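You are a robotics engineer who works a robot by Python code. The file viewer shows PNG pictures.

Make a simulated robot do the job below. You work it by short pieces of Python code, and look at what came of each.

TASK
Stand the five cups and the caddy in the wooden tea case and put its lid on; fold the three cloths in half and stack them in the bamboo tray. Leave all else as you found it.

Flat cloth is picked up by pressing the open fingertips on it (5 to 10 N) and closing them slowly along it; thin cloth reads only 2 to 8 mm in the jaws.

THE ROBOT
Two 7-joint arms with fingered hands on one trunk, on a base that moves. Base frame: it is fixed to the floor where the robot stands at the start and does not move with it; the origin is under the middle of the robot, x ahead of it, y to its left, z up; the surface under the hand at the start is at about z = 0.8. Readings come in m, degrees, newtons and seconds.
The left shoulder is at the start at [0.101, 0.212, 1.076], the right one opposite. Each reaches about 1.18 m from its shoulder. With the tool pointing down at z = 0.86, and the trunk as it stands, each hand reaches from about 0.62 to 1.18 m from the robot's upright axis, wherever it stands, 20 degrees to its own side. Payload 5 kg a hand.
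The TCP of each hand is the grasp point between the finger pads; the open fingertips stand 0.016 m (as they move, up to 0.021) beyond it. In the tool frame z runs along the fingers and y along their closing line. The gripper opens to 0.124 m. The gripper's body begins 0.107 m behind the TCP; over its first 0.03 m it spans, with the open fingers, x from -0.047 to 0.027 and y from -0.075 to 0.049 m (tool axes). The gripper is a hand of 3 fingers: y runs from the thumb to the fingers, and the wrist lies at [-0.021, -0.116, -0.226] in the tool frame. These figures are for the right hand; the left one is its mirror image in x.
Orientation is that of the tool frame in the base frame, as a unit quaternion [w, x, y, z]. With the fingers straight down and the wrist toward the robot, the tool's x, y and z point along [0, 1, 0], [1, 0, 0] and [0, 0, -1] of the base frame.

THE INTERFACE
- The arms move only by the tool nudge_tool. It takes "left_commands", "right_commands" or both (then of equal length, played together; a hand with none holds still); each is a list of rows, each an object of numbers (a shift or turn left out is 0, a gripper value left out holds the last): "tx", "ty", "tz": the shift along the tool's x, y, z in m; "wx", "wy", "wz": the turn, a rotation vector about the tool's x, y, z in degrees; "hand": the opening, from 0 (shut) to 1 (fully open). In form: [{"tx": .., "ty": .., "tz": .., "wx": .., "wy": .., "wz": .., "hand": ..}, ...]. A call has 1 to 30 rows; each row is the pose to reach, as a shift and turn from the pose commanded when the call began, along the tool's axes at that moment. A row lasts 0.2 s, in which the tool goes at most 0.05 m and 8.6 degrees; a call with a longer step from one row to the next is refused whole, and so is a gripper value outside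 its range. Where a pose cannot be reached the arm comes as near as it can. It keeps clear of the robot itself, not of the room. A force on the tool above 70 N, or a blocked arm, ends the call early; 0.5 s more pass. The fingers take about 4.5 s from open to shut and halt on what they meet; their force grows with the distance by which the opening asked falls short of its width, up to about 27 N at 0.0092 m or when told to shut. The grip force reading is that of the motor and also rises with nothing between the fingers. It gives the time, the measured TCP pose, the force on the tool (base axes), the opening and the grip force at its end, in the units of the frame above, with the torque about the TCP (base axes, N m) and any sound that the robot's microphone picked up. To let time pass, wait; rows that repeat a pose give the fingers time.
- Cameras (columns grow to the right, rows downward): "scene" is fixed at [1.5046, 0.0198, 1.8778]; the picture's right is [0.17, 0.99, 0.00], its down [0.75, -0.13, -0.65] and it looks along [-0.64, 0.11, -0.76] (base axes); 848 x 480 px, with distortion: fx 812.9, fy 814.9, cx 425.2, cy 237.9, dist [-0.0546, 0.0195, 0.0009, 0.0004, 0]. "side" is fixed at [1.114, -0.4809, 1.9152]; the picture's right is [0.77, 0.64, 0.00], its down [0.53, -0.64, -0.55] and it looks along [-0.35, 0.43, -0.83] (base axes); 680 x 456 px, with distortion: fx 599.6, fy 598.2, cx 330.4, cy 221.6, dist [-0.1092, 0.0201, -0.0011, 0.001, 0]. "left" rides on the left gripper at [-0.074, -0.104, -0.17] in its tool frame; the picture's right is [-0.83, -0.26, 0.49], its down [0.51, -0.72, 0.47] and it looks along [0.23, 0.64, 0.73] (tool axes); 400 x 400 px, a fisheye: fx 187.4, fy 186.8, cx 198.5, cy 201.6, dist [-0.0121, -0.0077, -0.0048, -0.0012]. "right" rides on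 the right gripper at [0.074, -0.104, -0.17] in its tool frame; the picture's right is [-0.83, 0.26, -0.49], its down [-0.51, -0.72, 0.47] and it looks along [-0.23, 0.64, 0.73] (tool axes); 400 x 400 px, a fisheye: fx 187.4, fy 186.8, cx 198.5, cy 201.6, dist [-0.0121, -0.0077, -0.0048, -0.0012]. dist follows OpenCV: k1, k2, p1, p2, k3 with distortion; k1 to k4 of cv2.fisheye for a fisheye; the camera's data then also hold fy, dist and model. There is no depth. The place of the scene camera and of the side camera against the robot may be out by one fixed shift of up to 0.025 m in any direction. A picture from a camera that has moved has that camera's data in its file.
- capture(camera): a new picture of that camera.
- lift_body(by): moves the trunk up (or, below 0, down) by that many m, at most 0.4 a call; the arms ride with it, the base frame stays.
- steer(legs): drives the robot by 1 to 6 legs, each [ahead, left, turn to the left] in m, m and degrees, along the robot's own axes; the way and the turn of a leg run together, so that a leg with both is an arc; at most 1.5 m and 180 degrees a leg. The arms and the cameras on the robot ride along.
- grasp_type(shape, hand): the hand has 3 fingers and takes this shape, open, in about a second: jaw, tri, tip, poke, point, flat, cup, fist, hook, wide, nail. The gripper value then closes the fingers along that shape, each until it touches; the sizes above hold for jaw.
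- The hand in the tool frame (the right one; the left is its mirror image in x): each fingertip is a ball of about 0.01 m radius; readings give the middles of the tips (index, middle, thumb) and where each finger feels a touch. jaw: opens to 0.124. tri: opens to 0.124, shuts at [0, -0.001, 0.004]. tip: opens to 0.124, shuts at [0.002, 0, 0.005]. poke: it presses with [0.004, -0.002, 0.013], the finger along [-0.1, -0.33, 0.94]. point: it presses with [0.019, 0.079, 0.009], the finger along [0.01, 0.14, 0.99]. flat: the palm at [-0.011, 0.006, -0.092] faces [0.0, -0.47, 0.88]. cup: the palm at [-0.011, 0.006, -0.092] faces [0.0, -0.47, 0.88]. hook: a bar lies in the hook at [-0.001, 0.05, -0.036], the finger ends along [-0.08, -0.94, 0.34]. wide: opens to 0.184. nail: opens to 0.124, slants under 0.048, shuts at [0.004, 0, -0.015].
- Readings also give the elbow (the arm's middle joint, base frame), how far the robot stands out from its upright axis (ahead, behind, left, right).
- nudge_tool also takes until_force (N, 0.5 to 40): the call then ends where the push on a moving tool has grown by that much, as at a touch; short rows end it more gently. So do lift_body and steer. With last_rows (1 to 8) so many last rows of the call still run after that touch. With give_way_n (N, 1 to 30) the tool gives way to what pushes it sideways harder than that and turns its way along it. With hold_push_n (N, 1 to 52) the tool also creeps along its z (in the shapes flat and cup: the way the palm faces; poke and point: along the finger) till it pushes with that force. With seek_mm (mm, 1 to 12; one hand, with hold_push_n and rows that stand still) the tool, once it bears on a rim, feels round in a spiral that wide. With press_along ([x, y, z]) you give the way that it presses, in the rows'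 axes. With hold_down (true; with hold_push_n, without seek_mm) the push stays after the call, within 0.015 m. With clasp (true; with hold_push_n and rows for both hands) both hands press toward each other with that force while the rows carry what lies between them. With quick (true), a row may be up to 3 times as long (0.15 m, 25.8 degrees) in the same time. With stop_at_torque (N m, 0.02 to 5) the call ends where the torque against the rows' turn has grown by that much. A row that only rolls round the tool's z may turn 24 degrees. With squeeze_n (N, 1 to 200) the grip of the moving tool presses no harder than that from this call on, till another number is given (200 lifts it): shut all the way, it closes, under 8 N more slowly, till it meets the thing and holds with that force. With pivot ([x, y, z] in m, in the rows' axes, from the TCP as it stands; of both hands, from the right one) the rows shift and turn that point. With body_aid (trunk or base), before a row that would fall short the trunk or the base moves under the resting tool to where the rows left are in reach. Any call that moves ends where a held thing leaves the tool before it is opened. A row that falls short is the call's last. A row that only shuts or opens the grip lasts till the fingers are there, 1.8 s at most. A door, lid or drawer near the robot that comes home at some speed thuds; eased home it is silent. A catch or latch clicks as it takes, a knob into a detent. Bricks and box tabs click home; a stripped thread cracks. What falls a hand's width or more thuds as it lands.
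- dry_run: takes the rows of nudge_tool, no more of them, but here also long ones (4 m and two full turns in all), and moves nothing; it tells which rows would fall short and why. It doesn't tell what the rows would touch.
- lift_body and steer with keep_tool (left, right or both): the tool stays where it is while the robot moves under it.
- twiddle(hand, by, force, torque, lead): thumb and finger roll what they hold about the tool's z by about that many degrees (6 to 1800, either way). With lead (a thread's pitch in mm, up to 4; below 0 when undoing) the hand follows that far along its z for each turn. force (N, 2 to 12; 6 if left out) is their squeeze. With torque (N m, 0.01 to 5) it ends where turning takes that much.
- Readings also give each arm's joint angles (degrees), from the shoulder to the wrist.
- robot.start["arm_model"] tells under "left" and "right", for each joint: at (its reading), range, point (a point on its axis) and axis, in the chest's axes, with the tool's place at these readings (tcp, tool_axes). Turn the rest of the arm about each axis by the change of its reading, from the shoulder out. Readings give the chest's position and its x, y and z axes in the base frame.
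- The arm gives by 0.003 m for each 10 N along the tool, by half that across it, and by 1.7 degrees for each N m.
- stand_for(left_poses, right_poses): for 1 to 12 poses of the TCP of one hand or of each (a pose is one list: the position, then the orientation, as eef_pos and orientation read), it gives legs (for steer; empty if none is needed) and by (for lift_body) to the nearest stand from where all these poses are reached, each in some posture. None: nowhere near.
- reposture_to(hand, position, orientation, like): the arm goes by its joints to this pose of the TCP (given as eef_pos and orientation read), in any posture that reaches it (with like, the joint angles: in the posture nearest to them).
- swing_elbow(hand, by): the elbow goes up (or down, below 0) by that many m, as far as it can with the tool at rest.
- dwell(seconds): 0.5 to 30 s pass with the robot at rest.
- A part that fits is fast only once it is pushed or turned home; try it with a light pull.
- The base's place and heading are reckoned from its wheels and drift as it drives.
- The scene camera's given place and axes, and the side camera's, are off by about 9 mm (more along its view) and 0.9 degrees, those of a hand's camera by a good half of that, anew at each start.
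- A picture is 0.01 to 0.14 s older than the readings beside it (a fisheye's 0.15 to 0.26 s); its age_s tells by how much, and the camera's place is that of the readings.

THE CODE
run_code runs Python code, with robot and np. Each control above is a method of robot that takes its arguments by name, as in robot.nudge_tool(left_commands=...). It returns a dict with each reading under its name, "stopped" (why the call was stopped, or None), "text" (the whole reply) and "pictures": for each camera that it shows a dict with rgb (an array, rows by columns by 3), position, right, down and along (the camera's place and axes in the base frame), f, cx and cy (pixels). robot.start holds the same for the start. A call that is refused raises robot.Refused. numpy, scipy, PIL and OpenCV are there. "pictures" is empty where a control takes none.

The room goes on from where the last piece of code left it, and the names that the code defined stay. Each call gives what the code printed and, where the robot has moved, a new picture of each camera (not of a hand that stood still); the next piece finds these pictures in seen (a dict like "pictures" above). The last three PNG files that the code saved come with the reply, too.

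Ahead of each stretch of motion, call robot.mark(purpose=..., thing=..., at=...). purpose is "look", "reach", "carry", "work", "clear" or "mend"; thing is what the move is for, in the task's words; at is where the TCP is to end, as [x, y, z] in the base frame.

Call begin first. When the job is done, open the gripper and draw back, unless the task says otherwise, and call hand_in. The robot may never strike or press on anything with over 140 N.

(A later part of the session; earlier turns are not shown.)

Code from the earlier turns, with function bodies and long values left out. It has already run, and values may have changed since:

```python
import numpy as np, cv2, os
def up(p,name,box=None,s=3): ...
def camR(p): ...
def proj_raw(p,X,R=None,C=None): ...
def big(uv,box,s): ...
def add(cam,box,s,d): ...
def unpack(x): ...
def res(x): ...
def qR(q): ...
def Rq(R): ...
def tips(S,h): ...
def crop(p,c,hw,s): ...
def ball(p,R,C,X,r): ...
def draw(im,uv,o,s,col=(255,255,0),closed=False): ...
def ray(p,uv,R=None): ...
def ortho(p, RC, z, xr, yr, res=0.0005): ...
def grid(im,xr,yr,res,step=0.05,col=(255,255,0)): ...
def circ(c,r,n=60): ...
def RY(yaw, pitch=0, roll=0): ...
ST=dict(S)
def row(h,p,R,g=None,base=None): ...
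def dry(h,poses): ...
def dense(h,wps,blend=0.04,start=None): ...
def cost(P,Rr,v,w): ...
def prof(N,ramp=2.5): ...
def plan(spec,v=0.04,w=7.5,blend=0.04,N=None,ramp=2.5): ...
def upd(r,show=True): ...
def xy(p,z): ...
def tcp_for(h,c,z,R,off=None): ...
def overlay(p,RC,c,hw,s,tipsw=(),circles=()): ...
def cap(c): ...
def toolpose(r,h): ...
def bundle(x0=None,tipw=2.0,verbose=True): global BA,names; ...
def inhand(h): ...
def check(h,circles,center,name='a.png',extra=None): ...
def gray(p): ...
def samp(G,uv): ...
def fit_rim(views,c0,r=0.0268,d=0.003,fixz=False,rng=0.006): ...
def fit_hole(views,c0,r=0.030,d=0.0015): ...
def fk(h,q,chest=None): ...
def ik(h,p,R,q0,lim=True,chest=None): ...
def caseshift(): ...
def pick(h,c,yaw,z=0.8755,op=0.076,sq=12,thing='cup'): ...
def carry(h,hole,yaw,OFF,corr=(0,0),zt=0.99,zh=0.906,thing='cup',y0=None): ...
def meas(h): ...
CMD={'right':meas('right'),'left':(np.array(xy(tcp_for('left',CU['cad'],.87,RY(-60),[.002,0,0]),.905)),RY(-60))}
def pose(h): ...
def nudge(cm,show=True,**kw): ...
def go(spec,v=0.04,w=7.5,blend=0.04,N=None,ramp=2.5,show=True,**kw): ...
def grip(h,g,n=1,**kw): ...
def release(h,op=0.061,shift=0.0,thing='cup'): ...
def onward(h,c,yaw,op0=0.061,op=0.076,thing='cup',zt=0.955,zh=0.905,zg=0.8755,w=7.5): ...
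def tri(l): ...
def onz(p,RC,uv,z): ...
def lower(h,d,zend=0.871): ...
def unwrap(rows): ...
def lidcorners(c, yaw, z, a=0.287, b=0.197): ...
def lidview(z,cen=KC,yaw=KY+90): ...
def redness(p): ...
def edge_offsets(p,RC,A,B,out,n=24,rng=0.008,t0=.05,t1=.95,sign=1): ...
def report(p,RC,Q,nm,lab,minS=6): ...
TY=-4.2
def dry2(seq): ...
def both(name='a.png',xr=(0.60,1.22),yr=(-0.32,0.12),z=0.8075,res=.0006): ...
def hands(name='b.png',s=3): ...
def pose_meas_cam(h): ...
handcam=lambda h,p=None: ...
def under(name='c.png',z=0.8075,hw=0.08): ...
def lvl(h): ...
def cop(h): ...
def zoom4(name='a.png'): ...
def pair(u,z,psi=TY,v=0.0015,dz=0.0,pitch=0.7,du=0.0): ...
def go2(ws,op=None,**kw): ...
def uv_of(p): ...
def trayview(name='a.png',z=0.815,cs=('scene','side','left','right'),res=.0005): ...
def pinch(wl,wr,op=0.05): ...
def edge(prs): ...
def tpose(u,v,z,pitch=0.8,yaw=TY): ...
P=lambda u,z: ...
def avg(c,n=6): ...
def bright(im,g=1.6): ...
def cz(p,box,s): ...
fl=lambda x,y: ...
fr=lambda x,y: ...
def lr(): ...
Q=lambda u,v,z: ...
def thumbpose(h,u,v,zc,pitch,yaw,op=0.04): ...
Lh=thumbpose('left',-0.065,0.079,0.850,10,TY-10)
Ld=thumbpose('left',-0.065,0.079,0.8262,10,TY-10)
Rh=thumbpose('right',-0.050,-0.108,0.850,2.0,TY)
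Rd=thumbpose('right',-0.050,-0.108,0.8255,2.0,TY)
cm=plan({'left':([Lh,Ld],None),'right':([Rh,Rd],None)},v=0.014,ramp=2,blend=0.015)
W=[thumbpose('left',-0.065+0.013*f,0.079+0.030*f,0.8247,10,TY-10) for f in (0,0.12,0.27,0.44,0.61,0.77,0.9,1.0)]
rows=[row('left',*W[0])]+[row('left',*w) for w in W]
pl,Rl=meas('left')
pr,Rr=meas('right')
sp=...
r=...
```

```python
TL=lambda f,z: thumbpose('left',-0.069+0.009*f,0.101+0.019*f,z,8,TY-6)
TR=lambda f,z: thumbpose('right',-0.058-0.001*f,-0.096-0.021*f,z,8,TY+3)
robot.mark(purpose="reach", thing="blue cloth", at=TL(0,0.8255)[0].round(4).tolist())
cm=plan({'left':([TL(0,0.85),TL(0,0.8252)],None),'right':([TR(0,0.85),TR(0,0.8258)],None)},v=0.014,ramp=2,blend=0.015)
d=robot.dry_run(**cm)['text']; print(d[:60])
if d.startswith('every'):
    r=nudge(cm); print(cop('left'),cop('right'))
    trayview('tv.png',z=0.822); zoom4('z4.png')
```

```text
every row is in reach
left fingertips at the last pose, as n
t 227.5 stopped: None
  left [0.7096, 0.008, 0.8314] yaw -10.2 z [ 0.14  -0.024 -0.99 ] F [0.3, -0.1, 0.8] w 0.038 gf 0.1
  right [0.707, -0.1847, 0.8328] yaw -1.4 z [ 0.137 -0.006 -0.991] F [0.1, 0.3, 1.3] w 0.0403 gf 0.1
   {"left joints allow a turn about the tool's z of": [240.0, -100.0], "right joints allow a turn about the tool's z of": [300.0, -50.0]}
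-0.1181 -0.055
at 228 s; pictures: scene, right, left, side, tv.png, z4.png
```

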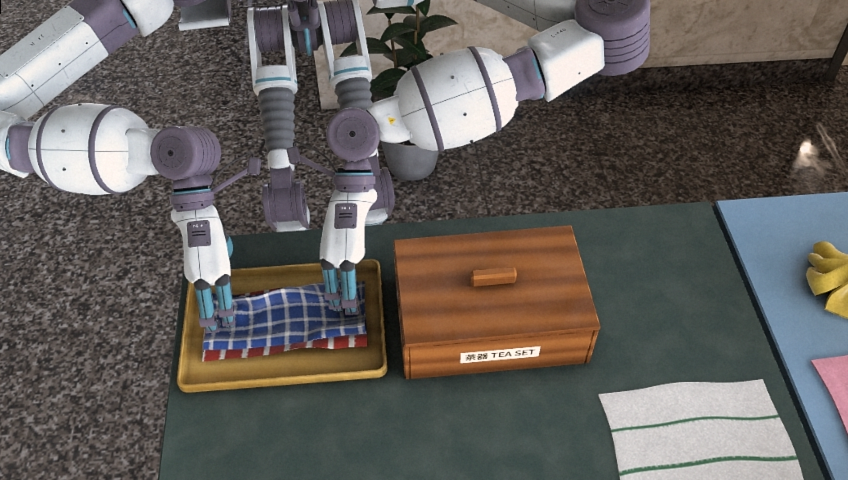

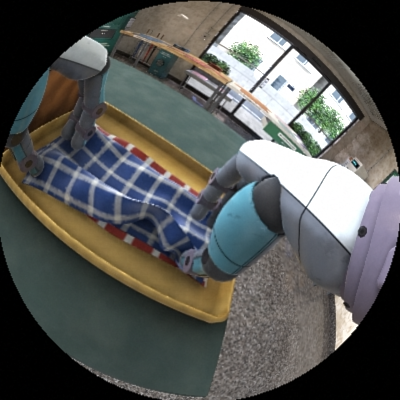

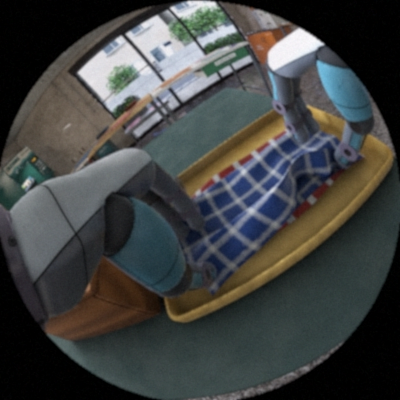

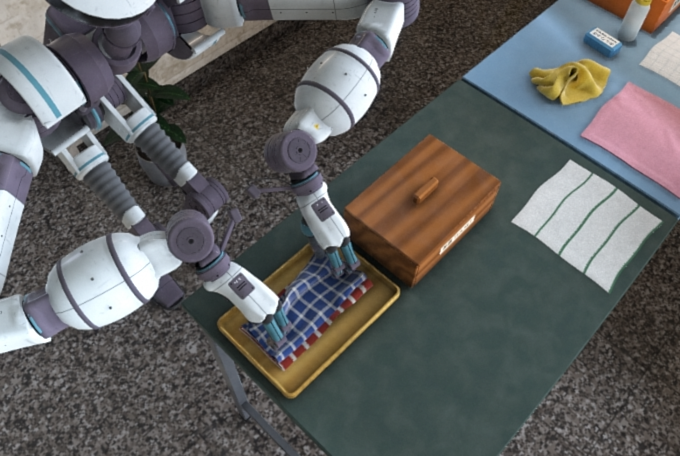

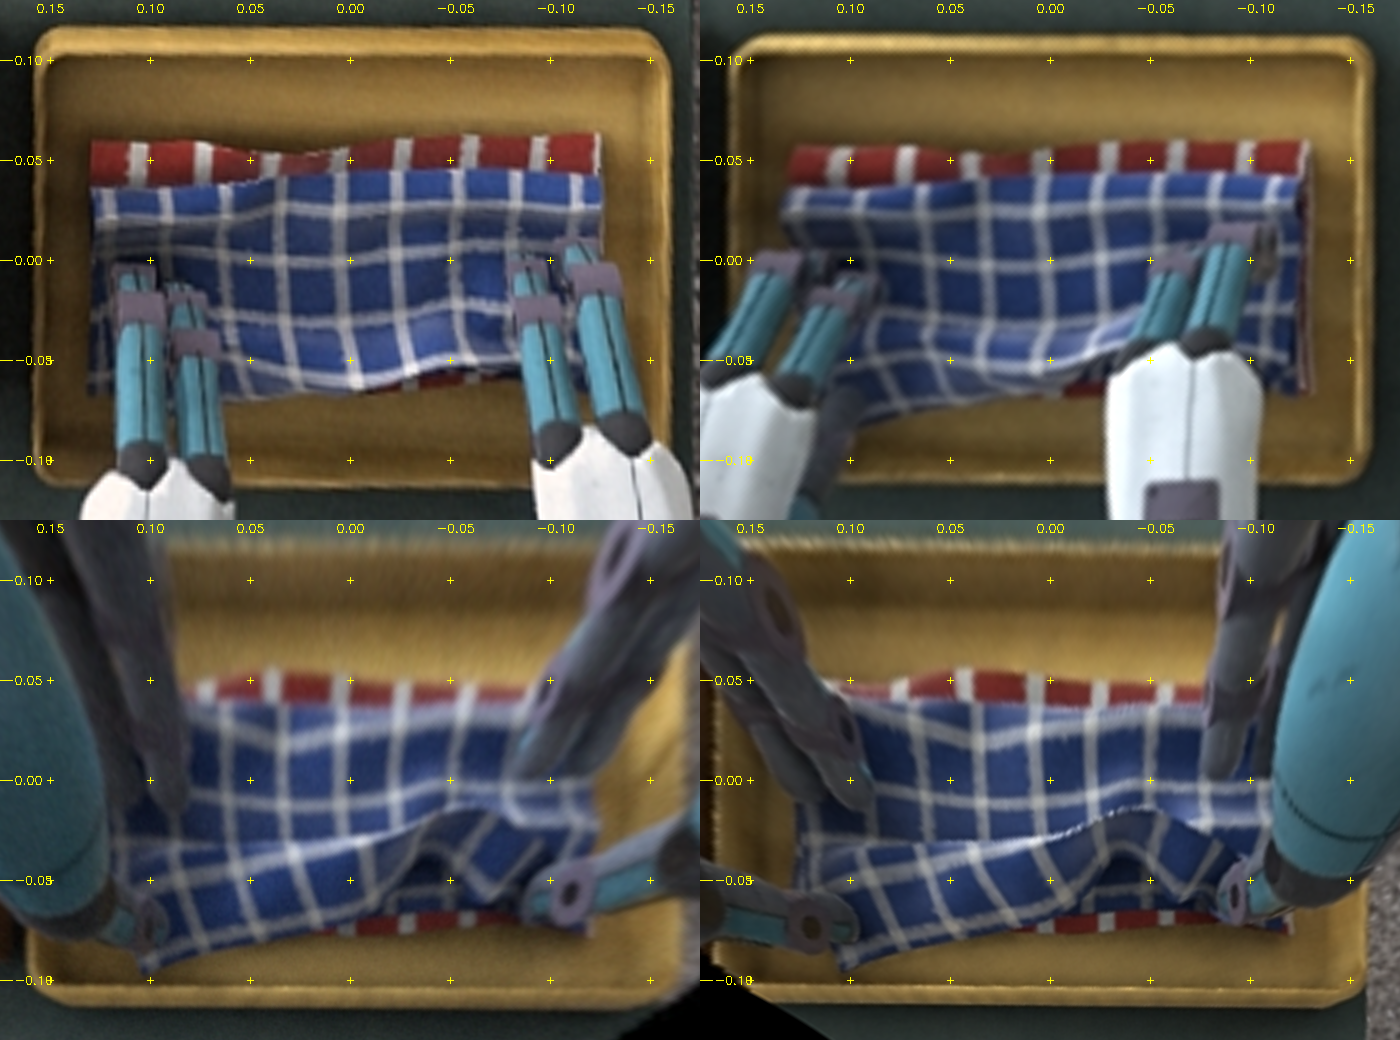

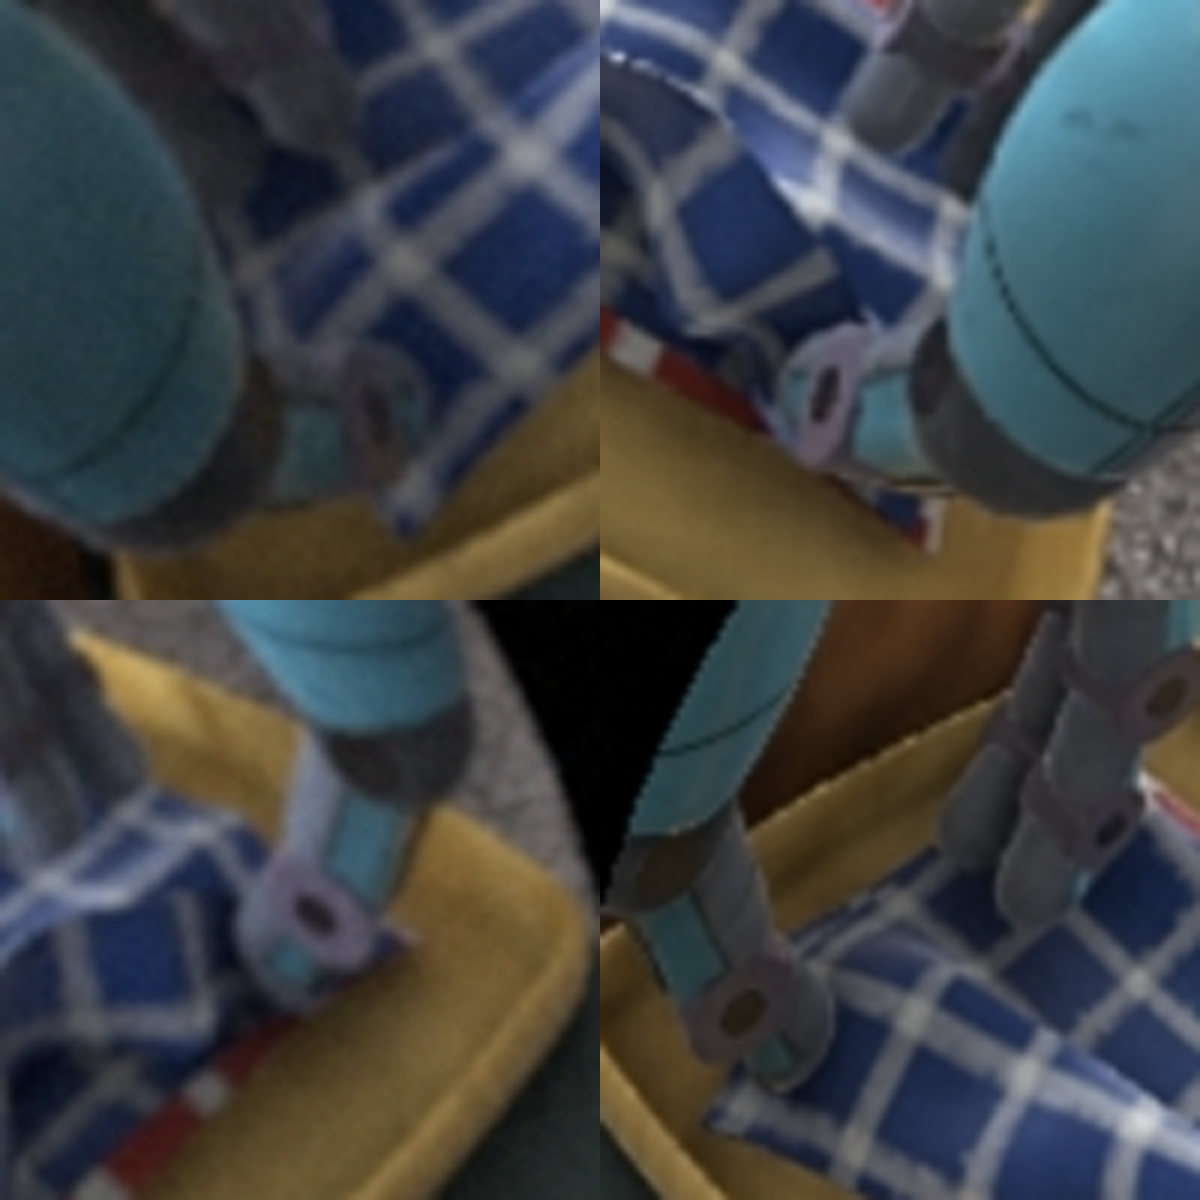

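```python
robot.mark(purpose="work", thing="blue cloth", at=TL(1,0.8245)[0].round(4).tolist())
fs=(0,0.1,0.26,0.44,0.62,0.78,0.91,1.0)
cm={'left_commands':[row('left',*TL(f,0.8246)) for f in fs],'right_commands':[row('right',*TR(f,0.8252)) for f in fs]}
r=nudge(cm,hold_push_n=1.8)
trayview('tv.png',z=0.822); lr()
```

```text
t 229.6 stopped: None
  left [0.7207, 0.0266, 0.8307] yaw -10.2 z [ 0.14  -0.024 -0.99 ] F [-0.1, -0.2, 0.3] w 0.0406 gf 0.1
  right [0.705, -0.2051, 0.8329] yaw -1.4 z [ 0.137 -0.006 -0.991] F [-0.1, 1.3, 3.0] w 0.0399 gf 0.0
   {"left joints allow a turn about the tool's z of": [230.0, -100.0], "right joints allow a turn about the tool's z of": [300.0, -40.0]}
at 230 s; pictures: scene, right, left, side, tv.png, l.png, r.png
```

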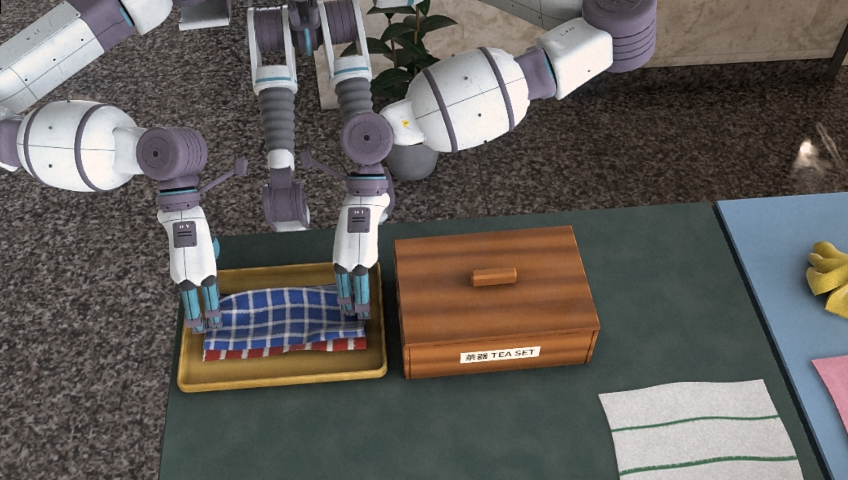

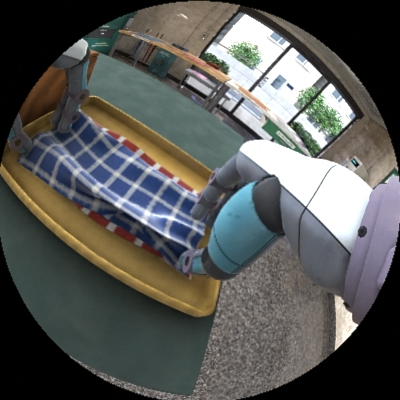

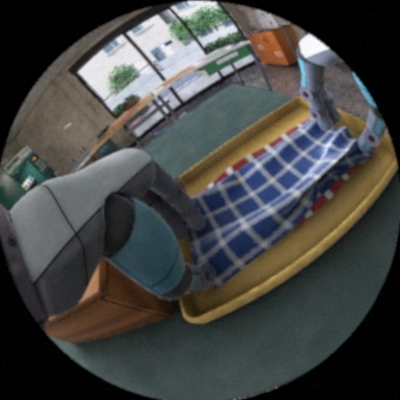

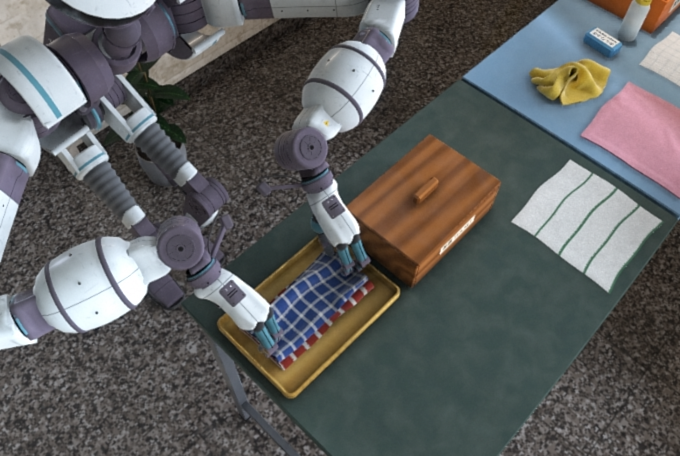

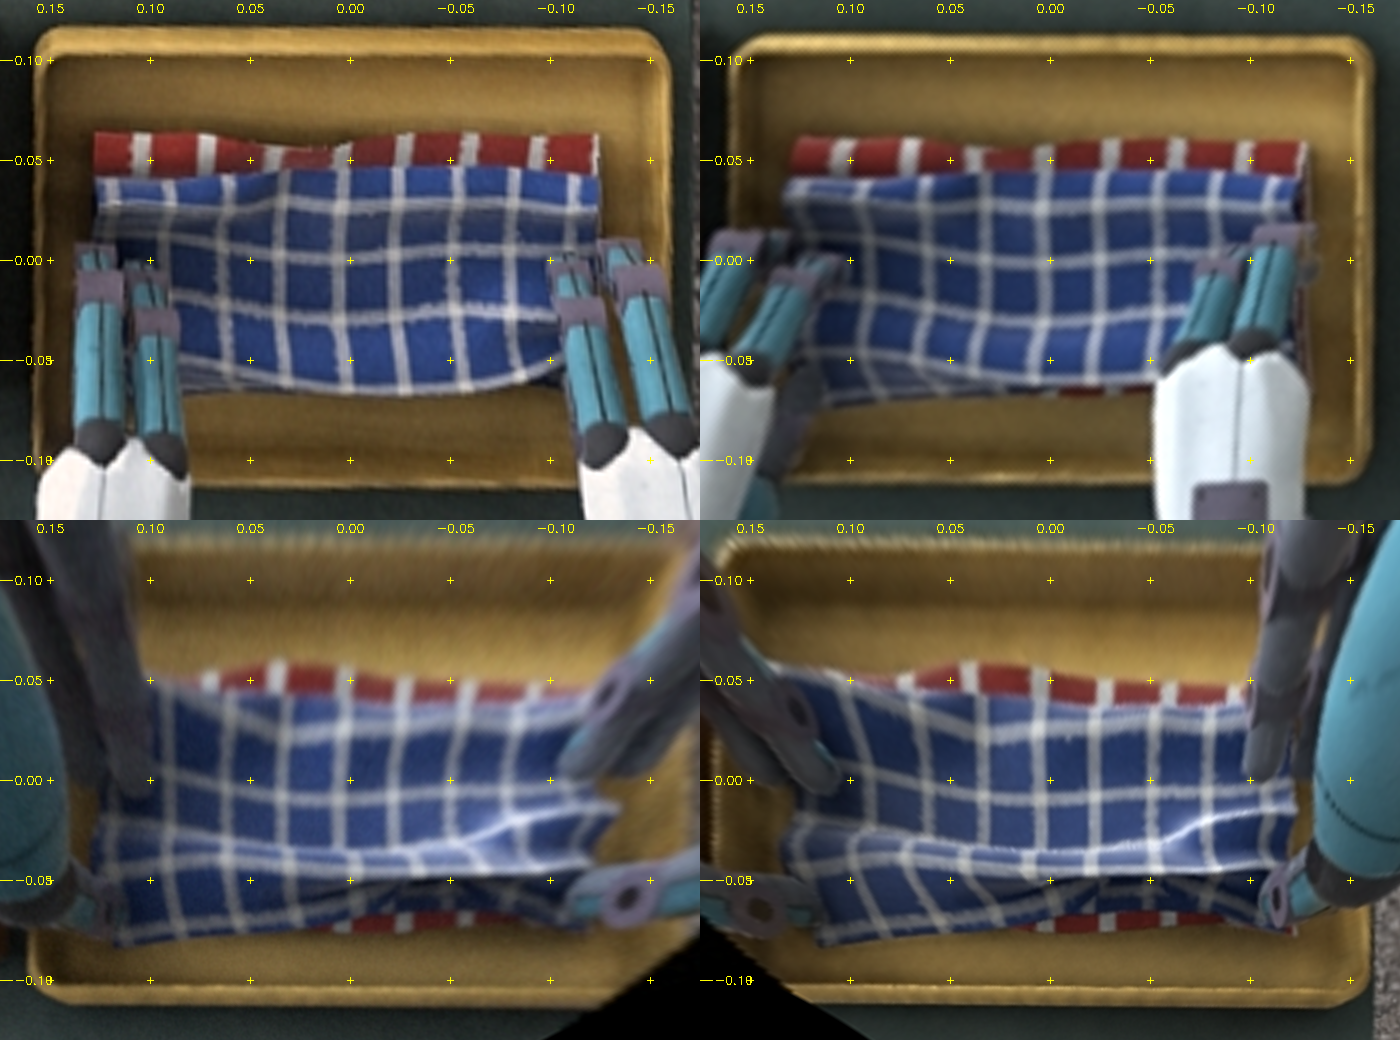

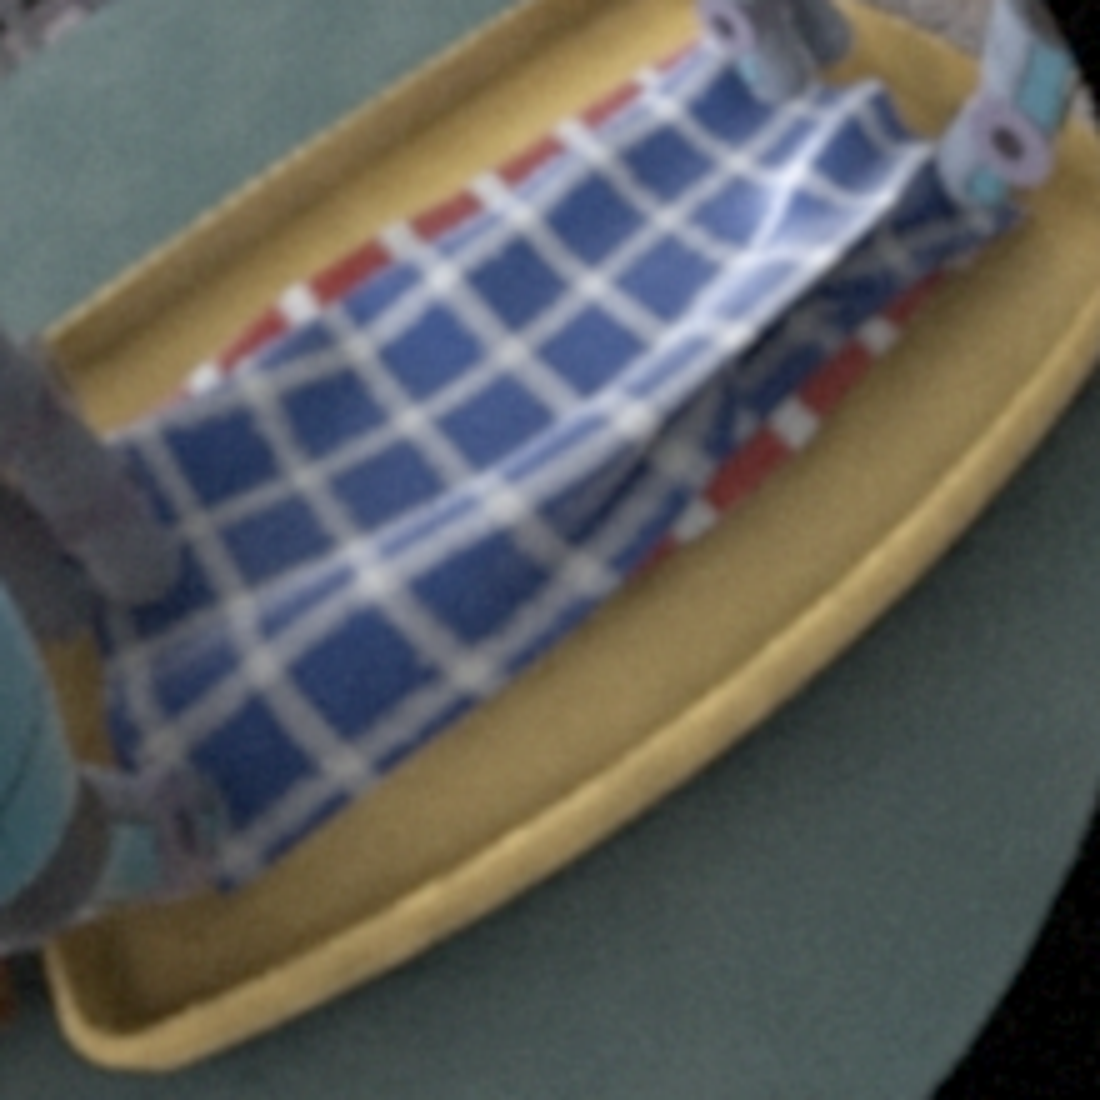

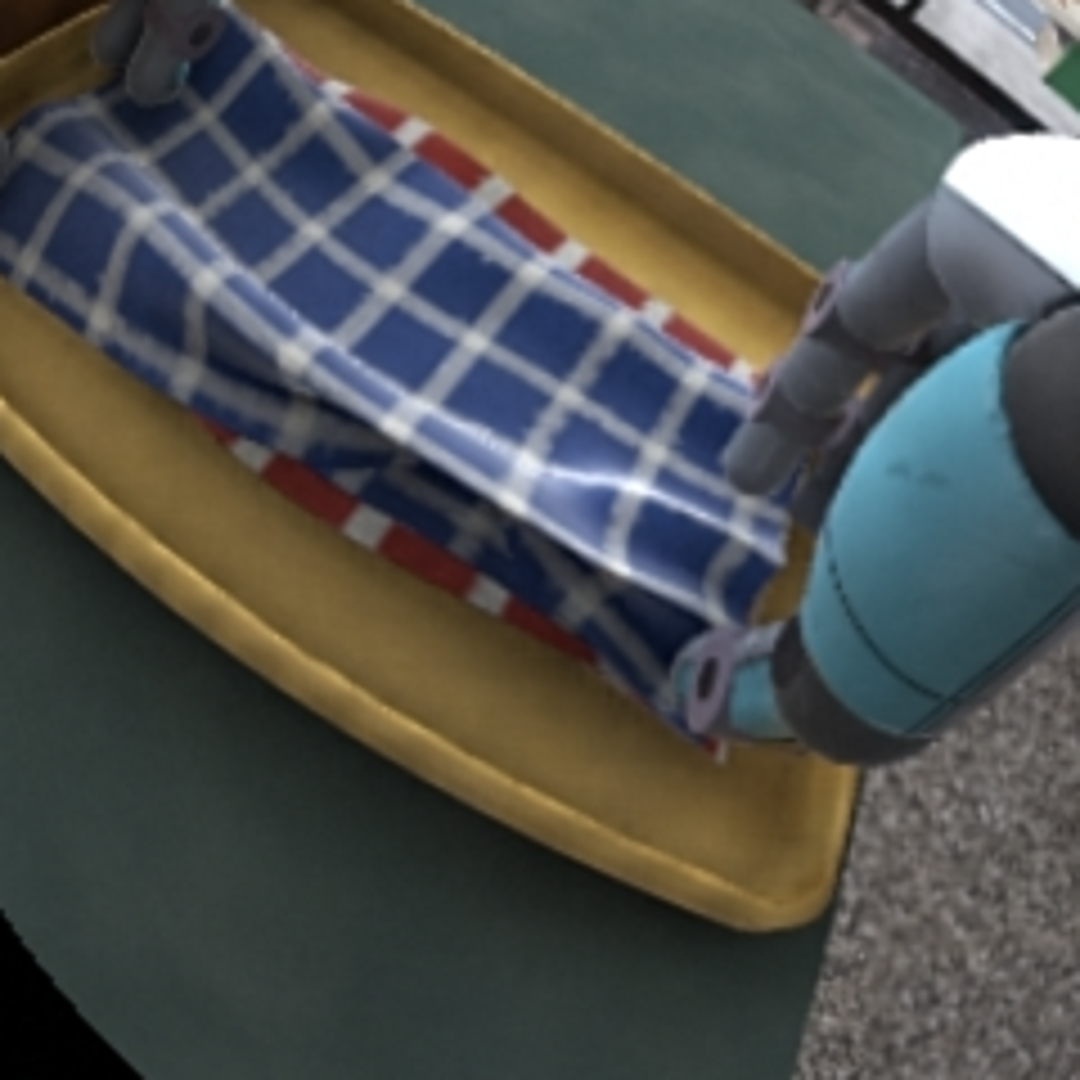

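```python
tl=np.array(tips(ST,'left'))[2]; tr=np.array(tips(ST,'right'))[2]; print(tl,tr,uv_of(tl),uv_of(tr))
ul,vl=uv_of(tl); ur,vr=uv_of(tr)
A=lambda f,op=0.04,p1=1.3: thumbpose('left',ul,vl,0.8243,8+(p1-8)*f,TY-6-9*f,op)
B=lambda f,op=0.04,p1=1.3: thumbpose('right',ur,vr,0.8252,8+(p1-8)*f,TY+3+12*f,op)
robot.mark(purpose="work", thing="blue cloth", at=A(1)[0].round(4).tolist())
fs=(0.15,0.4,0.65,0.85,1.0,1.0,1.0)
cm={'left_commands':[row('left',*A(f)) for f in fs],'right_commands':[row('right',*B(f)) for f in fs]}
d=robot.dry_run(**cm)['text']; print(d[:200])
if d.startswith('every'):
    r=nudge(cm,hold_push_n=4); print(cop('left'),cop('right'),ST['left_torque'],ST['right_torque'])
    trayview('tv.png',z=0.822); zoom4('z4.png')
```

```text
[0.68980412 0.03265584 0.82337186] [ 0.674536   -0.20428326  0.82404518] [-0.06125851  0.12149566] [-0.05913263 -0.11592535]
every row is in reach
left fingertips at the last pose, as now bent (base frame): [[0.743, 0.004, 0.823], [0.752, 0.027, 0.823], [0.69, 0.033, 0.824]]
right fingertips at the last pose, as now bent (b
t 231.7 stopped: None
  left [0.7193, 0.0222, 0.8269] yaw -19.4 z [ 0.026 -0.013 -1.   ] F [0.6, 0.3, 3.1] w 0.0406 gf 0.1
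  right [0.7038, -0.1996, 0.8288] yaw 10.5 z [ 0.025  0.005 -1.   ] F [0.1, 0.0, 2.3] w 0.0422 gf 0.1
   {'left_mean force': [0.8, 0.4, 3.26], 'right_mean force': [0.26, 0.3, 2.39], "left joints allow a turn about the tool's z of": [220.0, -110.0], "right joints allow a turn about the tool's z of": [310.0, -30.0]}
0.0132 -0.0137 [0.02, -0.05, 0.03] [-0.07, 0.03, -0.03]
at 232 s; pictures: scene, right, left, side, tv.png, z4.png
```

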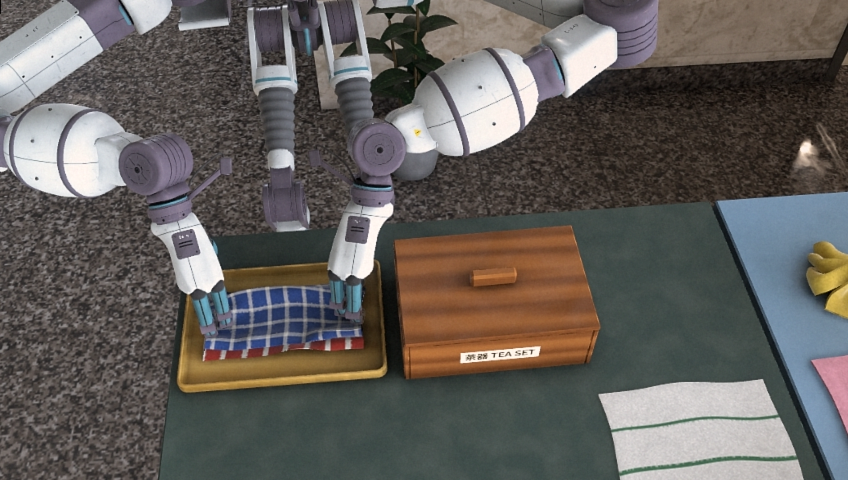

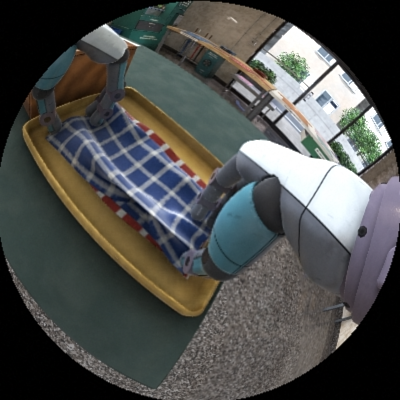

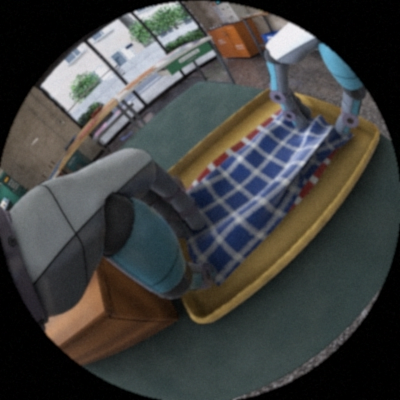

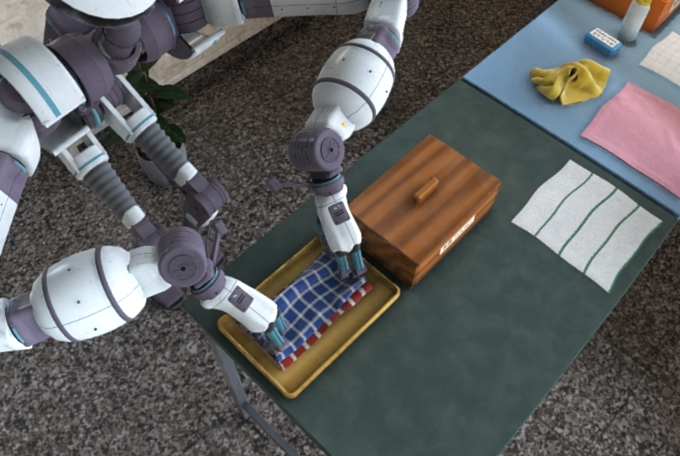

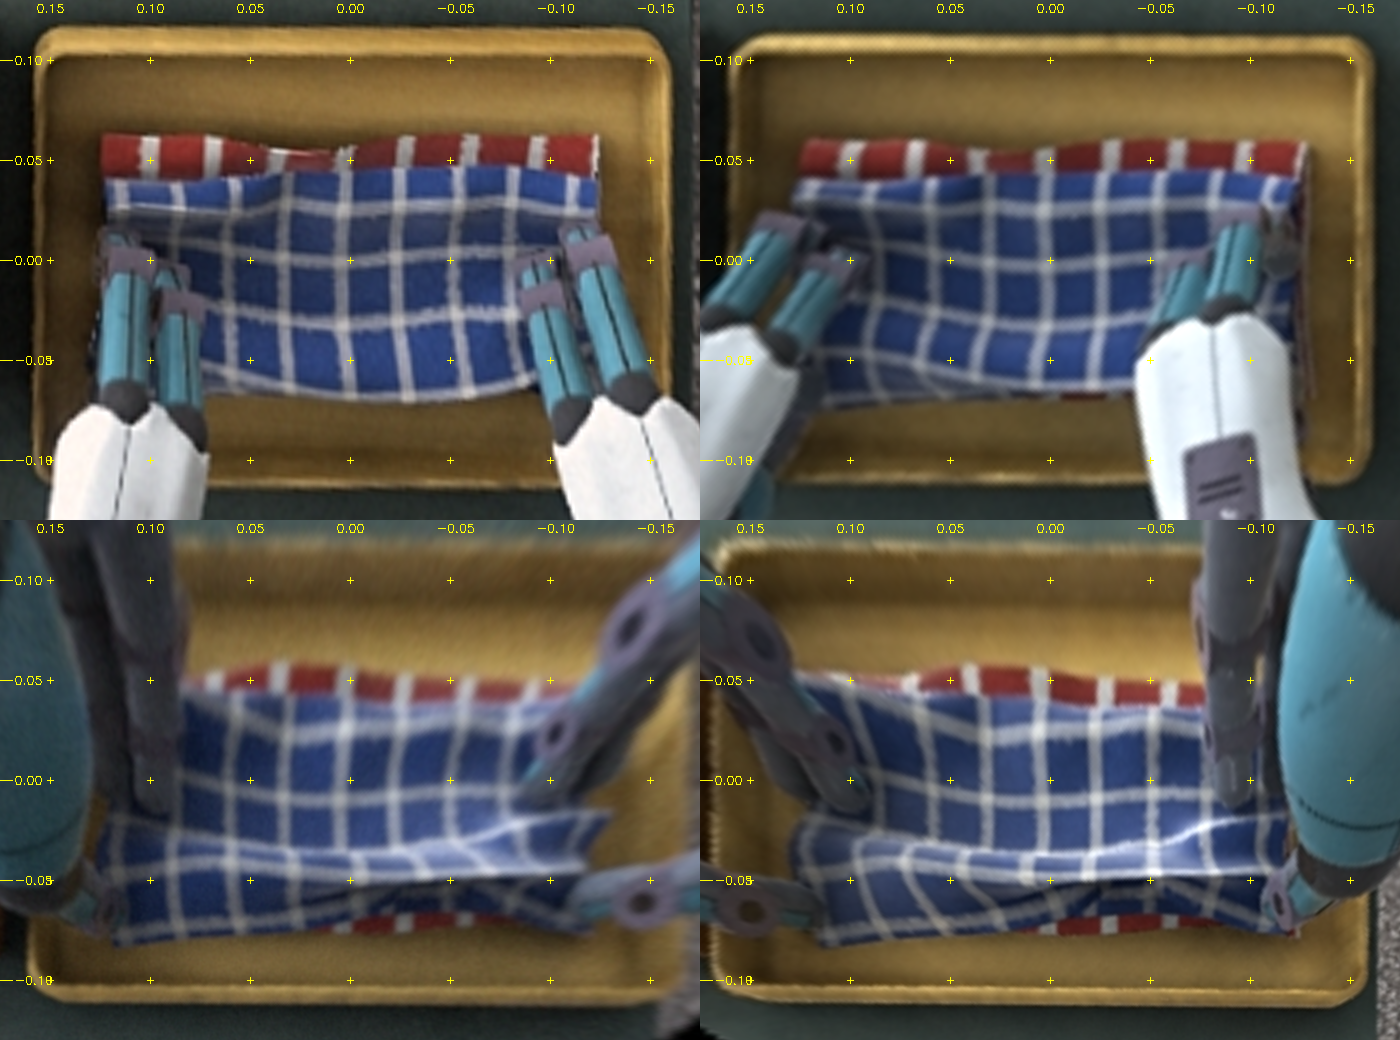

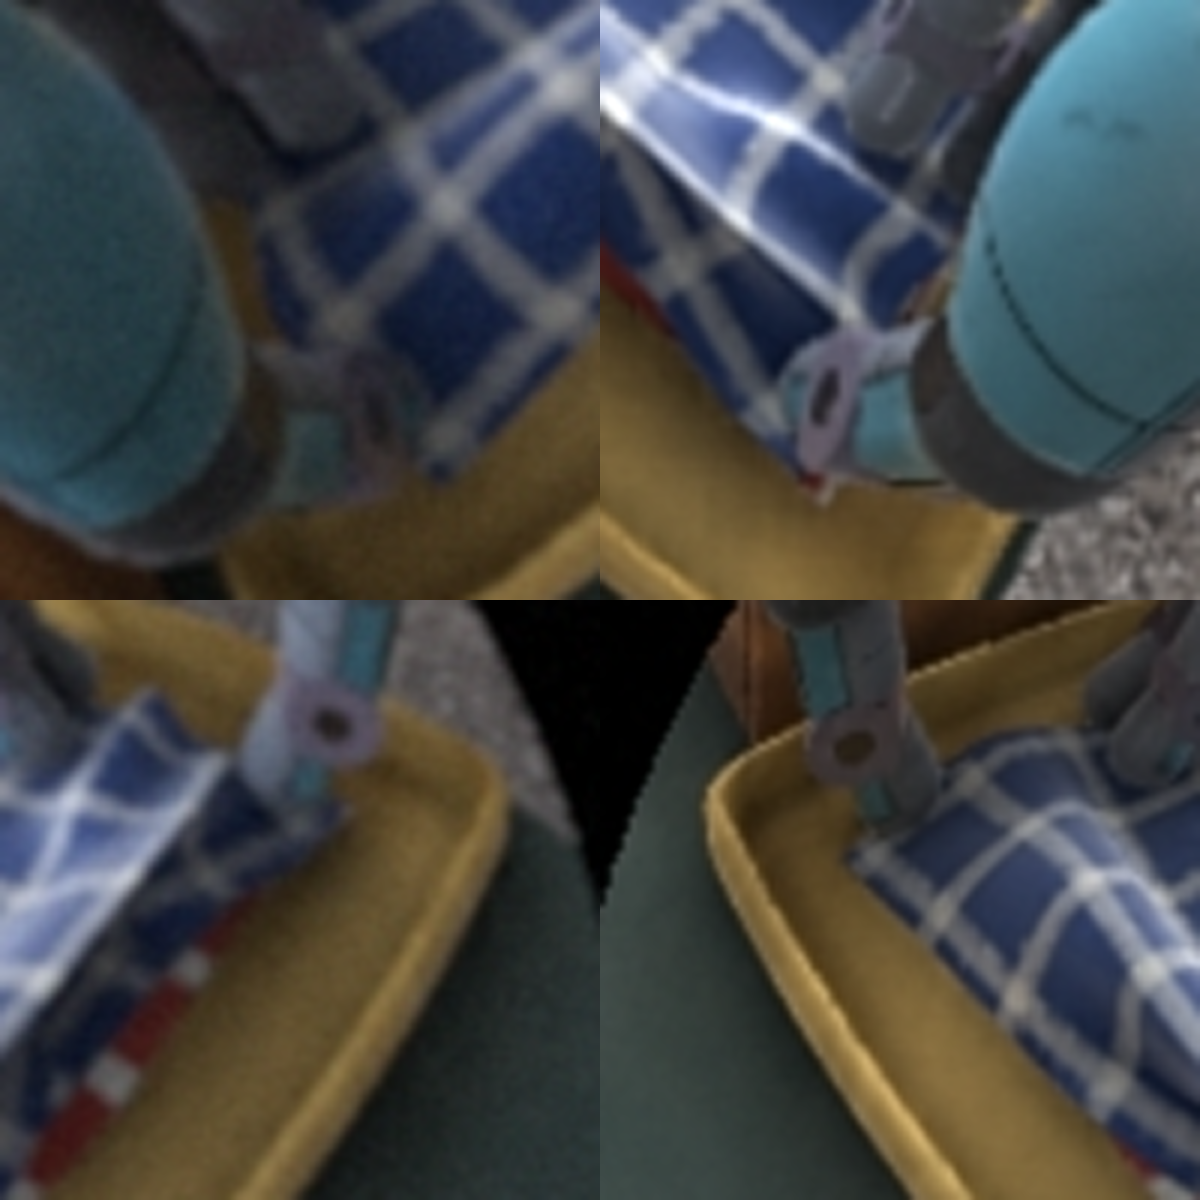

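```python
A2=lambda f: thumbpose('left',ul,vl,0.8238,2.2,TY-15+4*f,0.04+0.017*f)
B2=lambda f: thumbpose('right',ur,vr,0.8248,1.7,TY+15-6*f,0.04+0.026*f)
robot.mark(purpose="work", thing="blue cloth", at=B2(1)[0].round(4).tolist())
fs=(0,0.15,0.3,0.45,0.6,0.75,0.9,1.0)
cm={'left_commands':[row('left',*A2(f),(0.04+0.017*f)/0.124) for f in fs],'right_commands':[row('right',*B2(f),(0.04+0.026*f)/0.124) for f in fs]}
r=nudge(cm,hold_push_n=4); print(cop('left'),cop('right'))
trayview('tv.png',z=0.822); lr()
```

```text
t 233.8 stopped: None
  left [0.7261, 0.0219, 0.8263] yaw -15.5 z [ 0.037 -0.009 -0.999] F [-0.4, 0.4, 4.0] w 0.0597 gf 3.7
  right [0.7175, -0.2, 0.829] yaw 5.4 z [ 0.027  0.006 -1.   ] F [0.2, 0.4, 4.2] w 0.0686 gf 5.3
   {"left joints allow a turn about the tool's z of": [220.0, -110.0], "right joints allow a turn about the tool's z of": [310.0, -40.0]}
0.004 -0.0102
at 235 s; pictures: scene, right, left, side, tv.png, l.png, r.png
```

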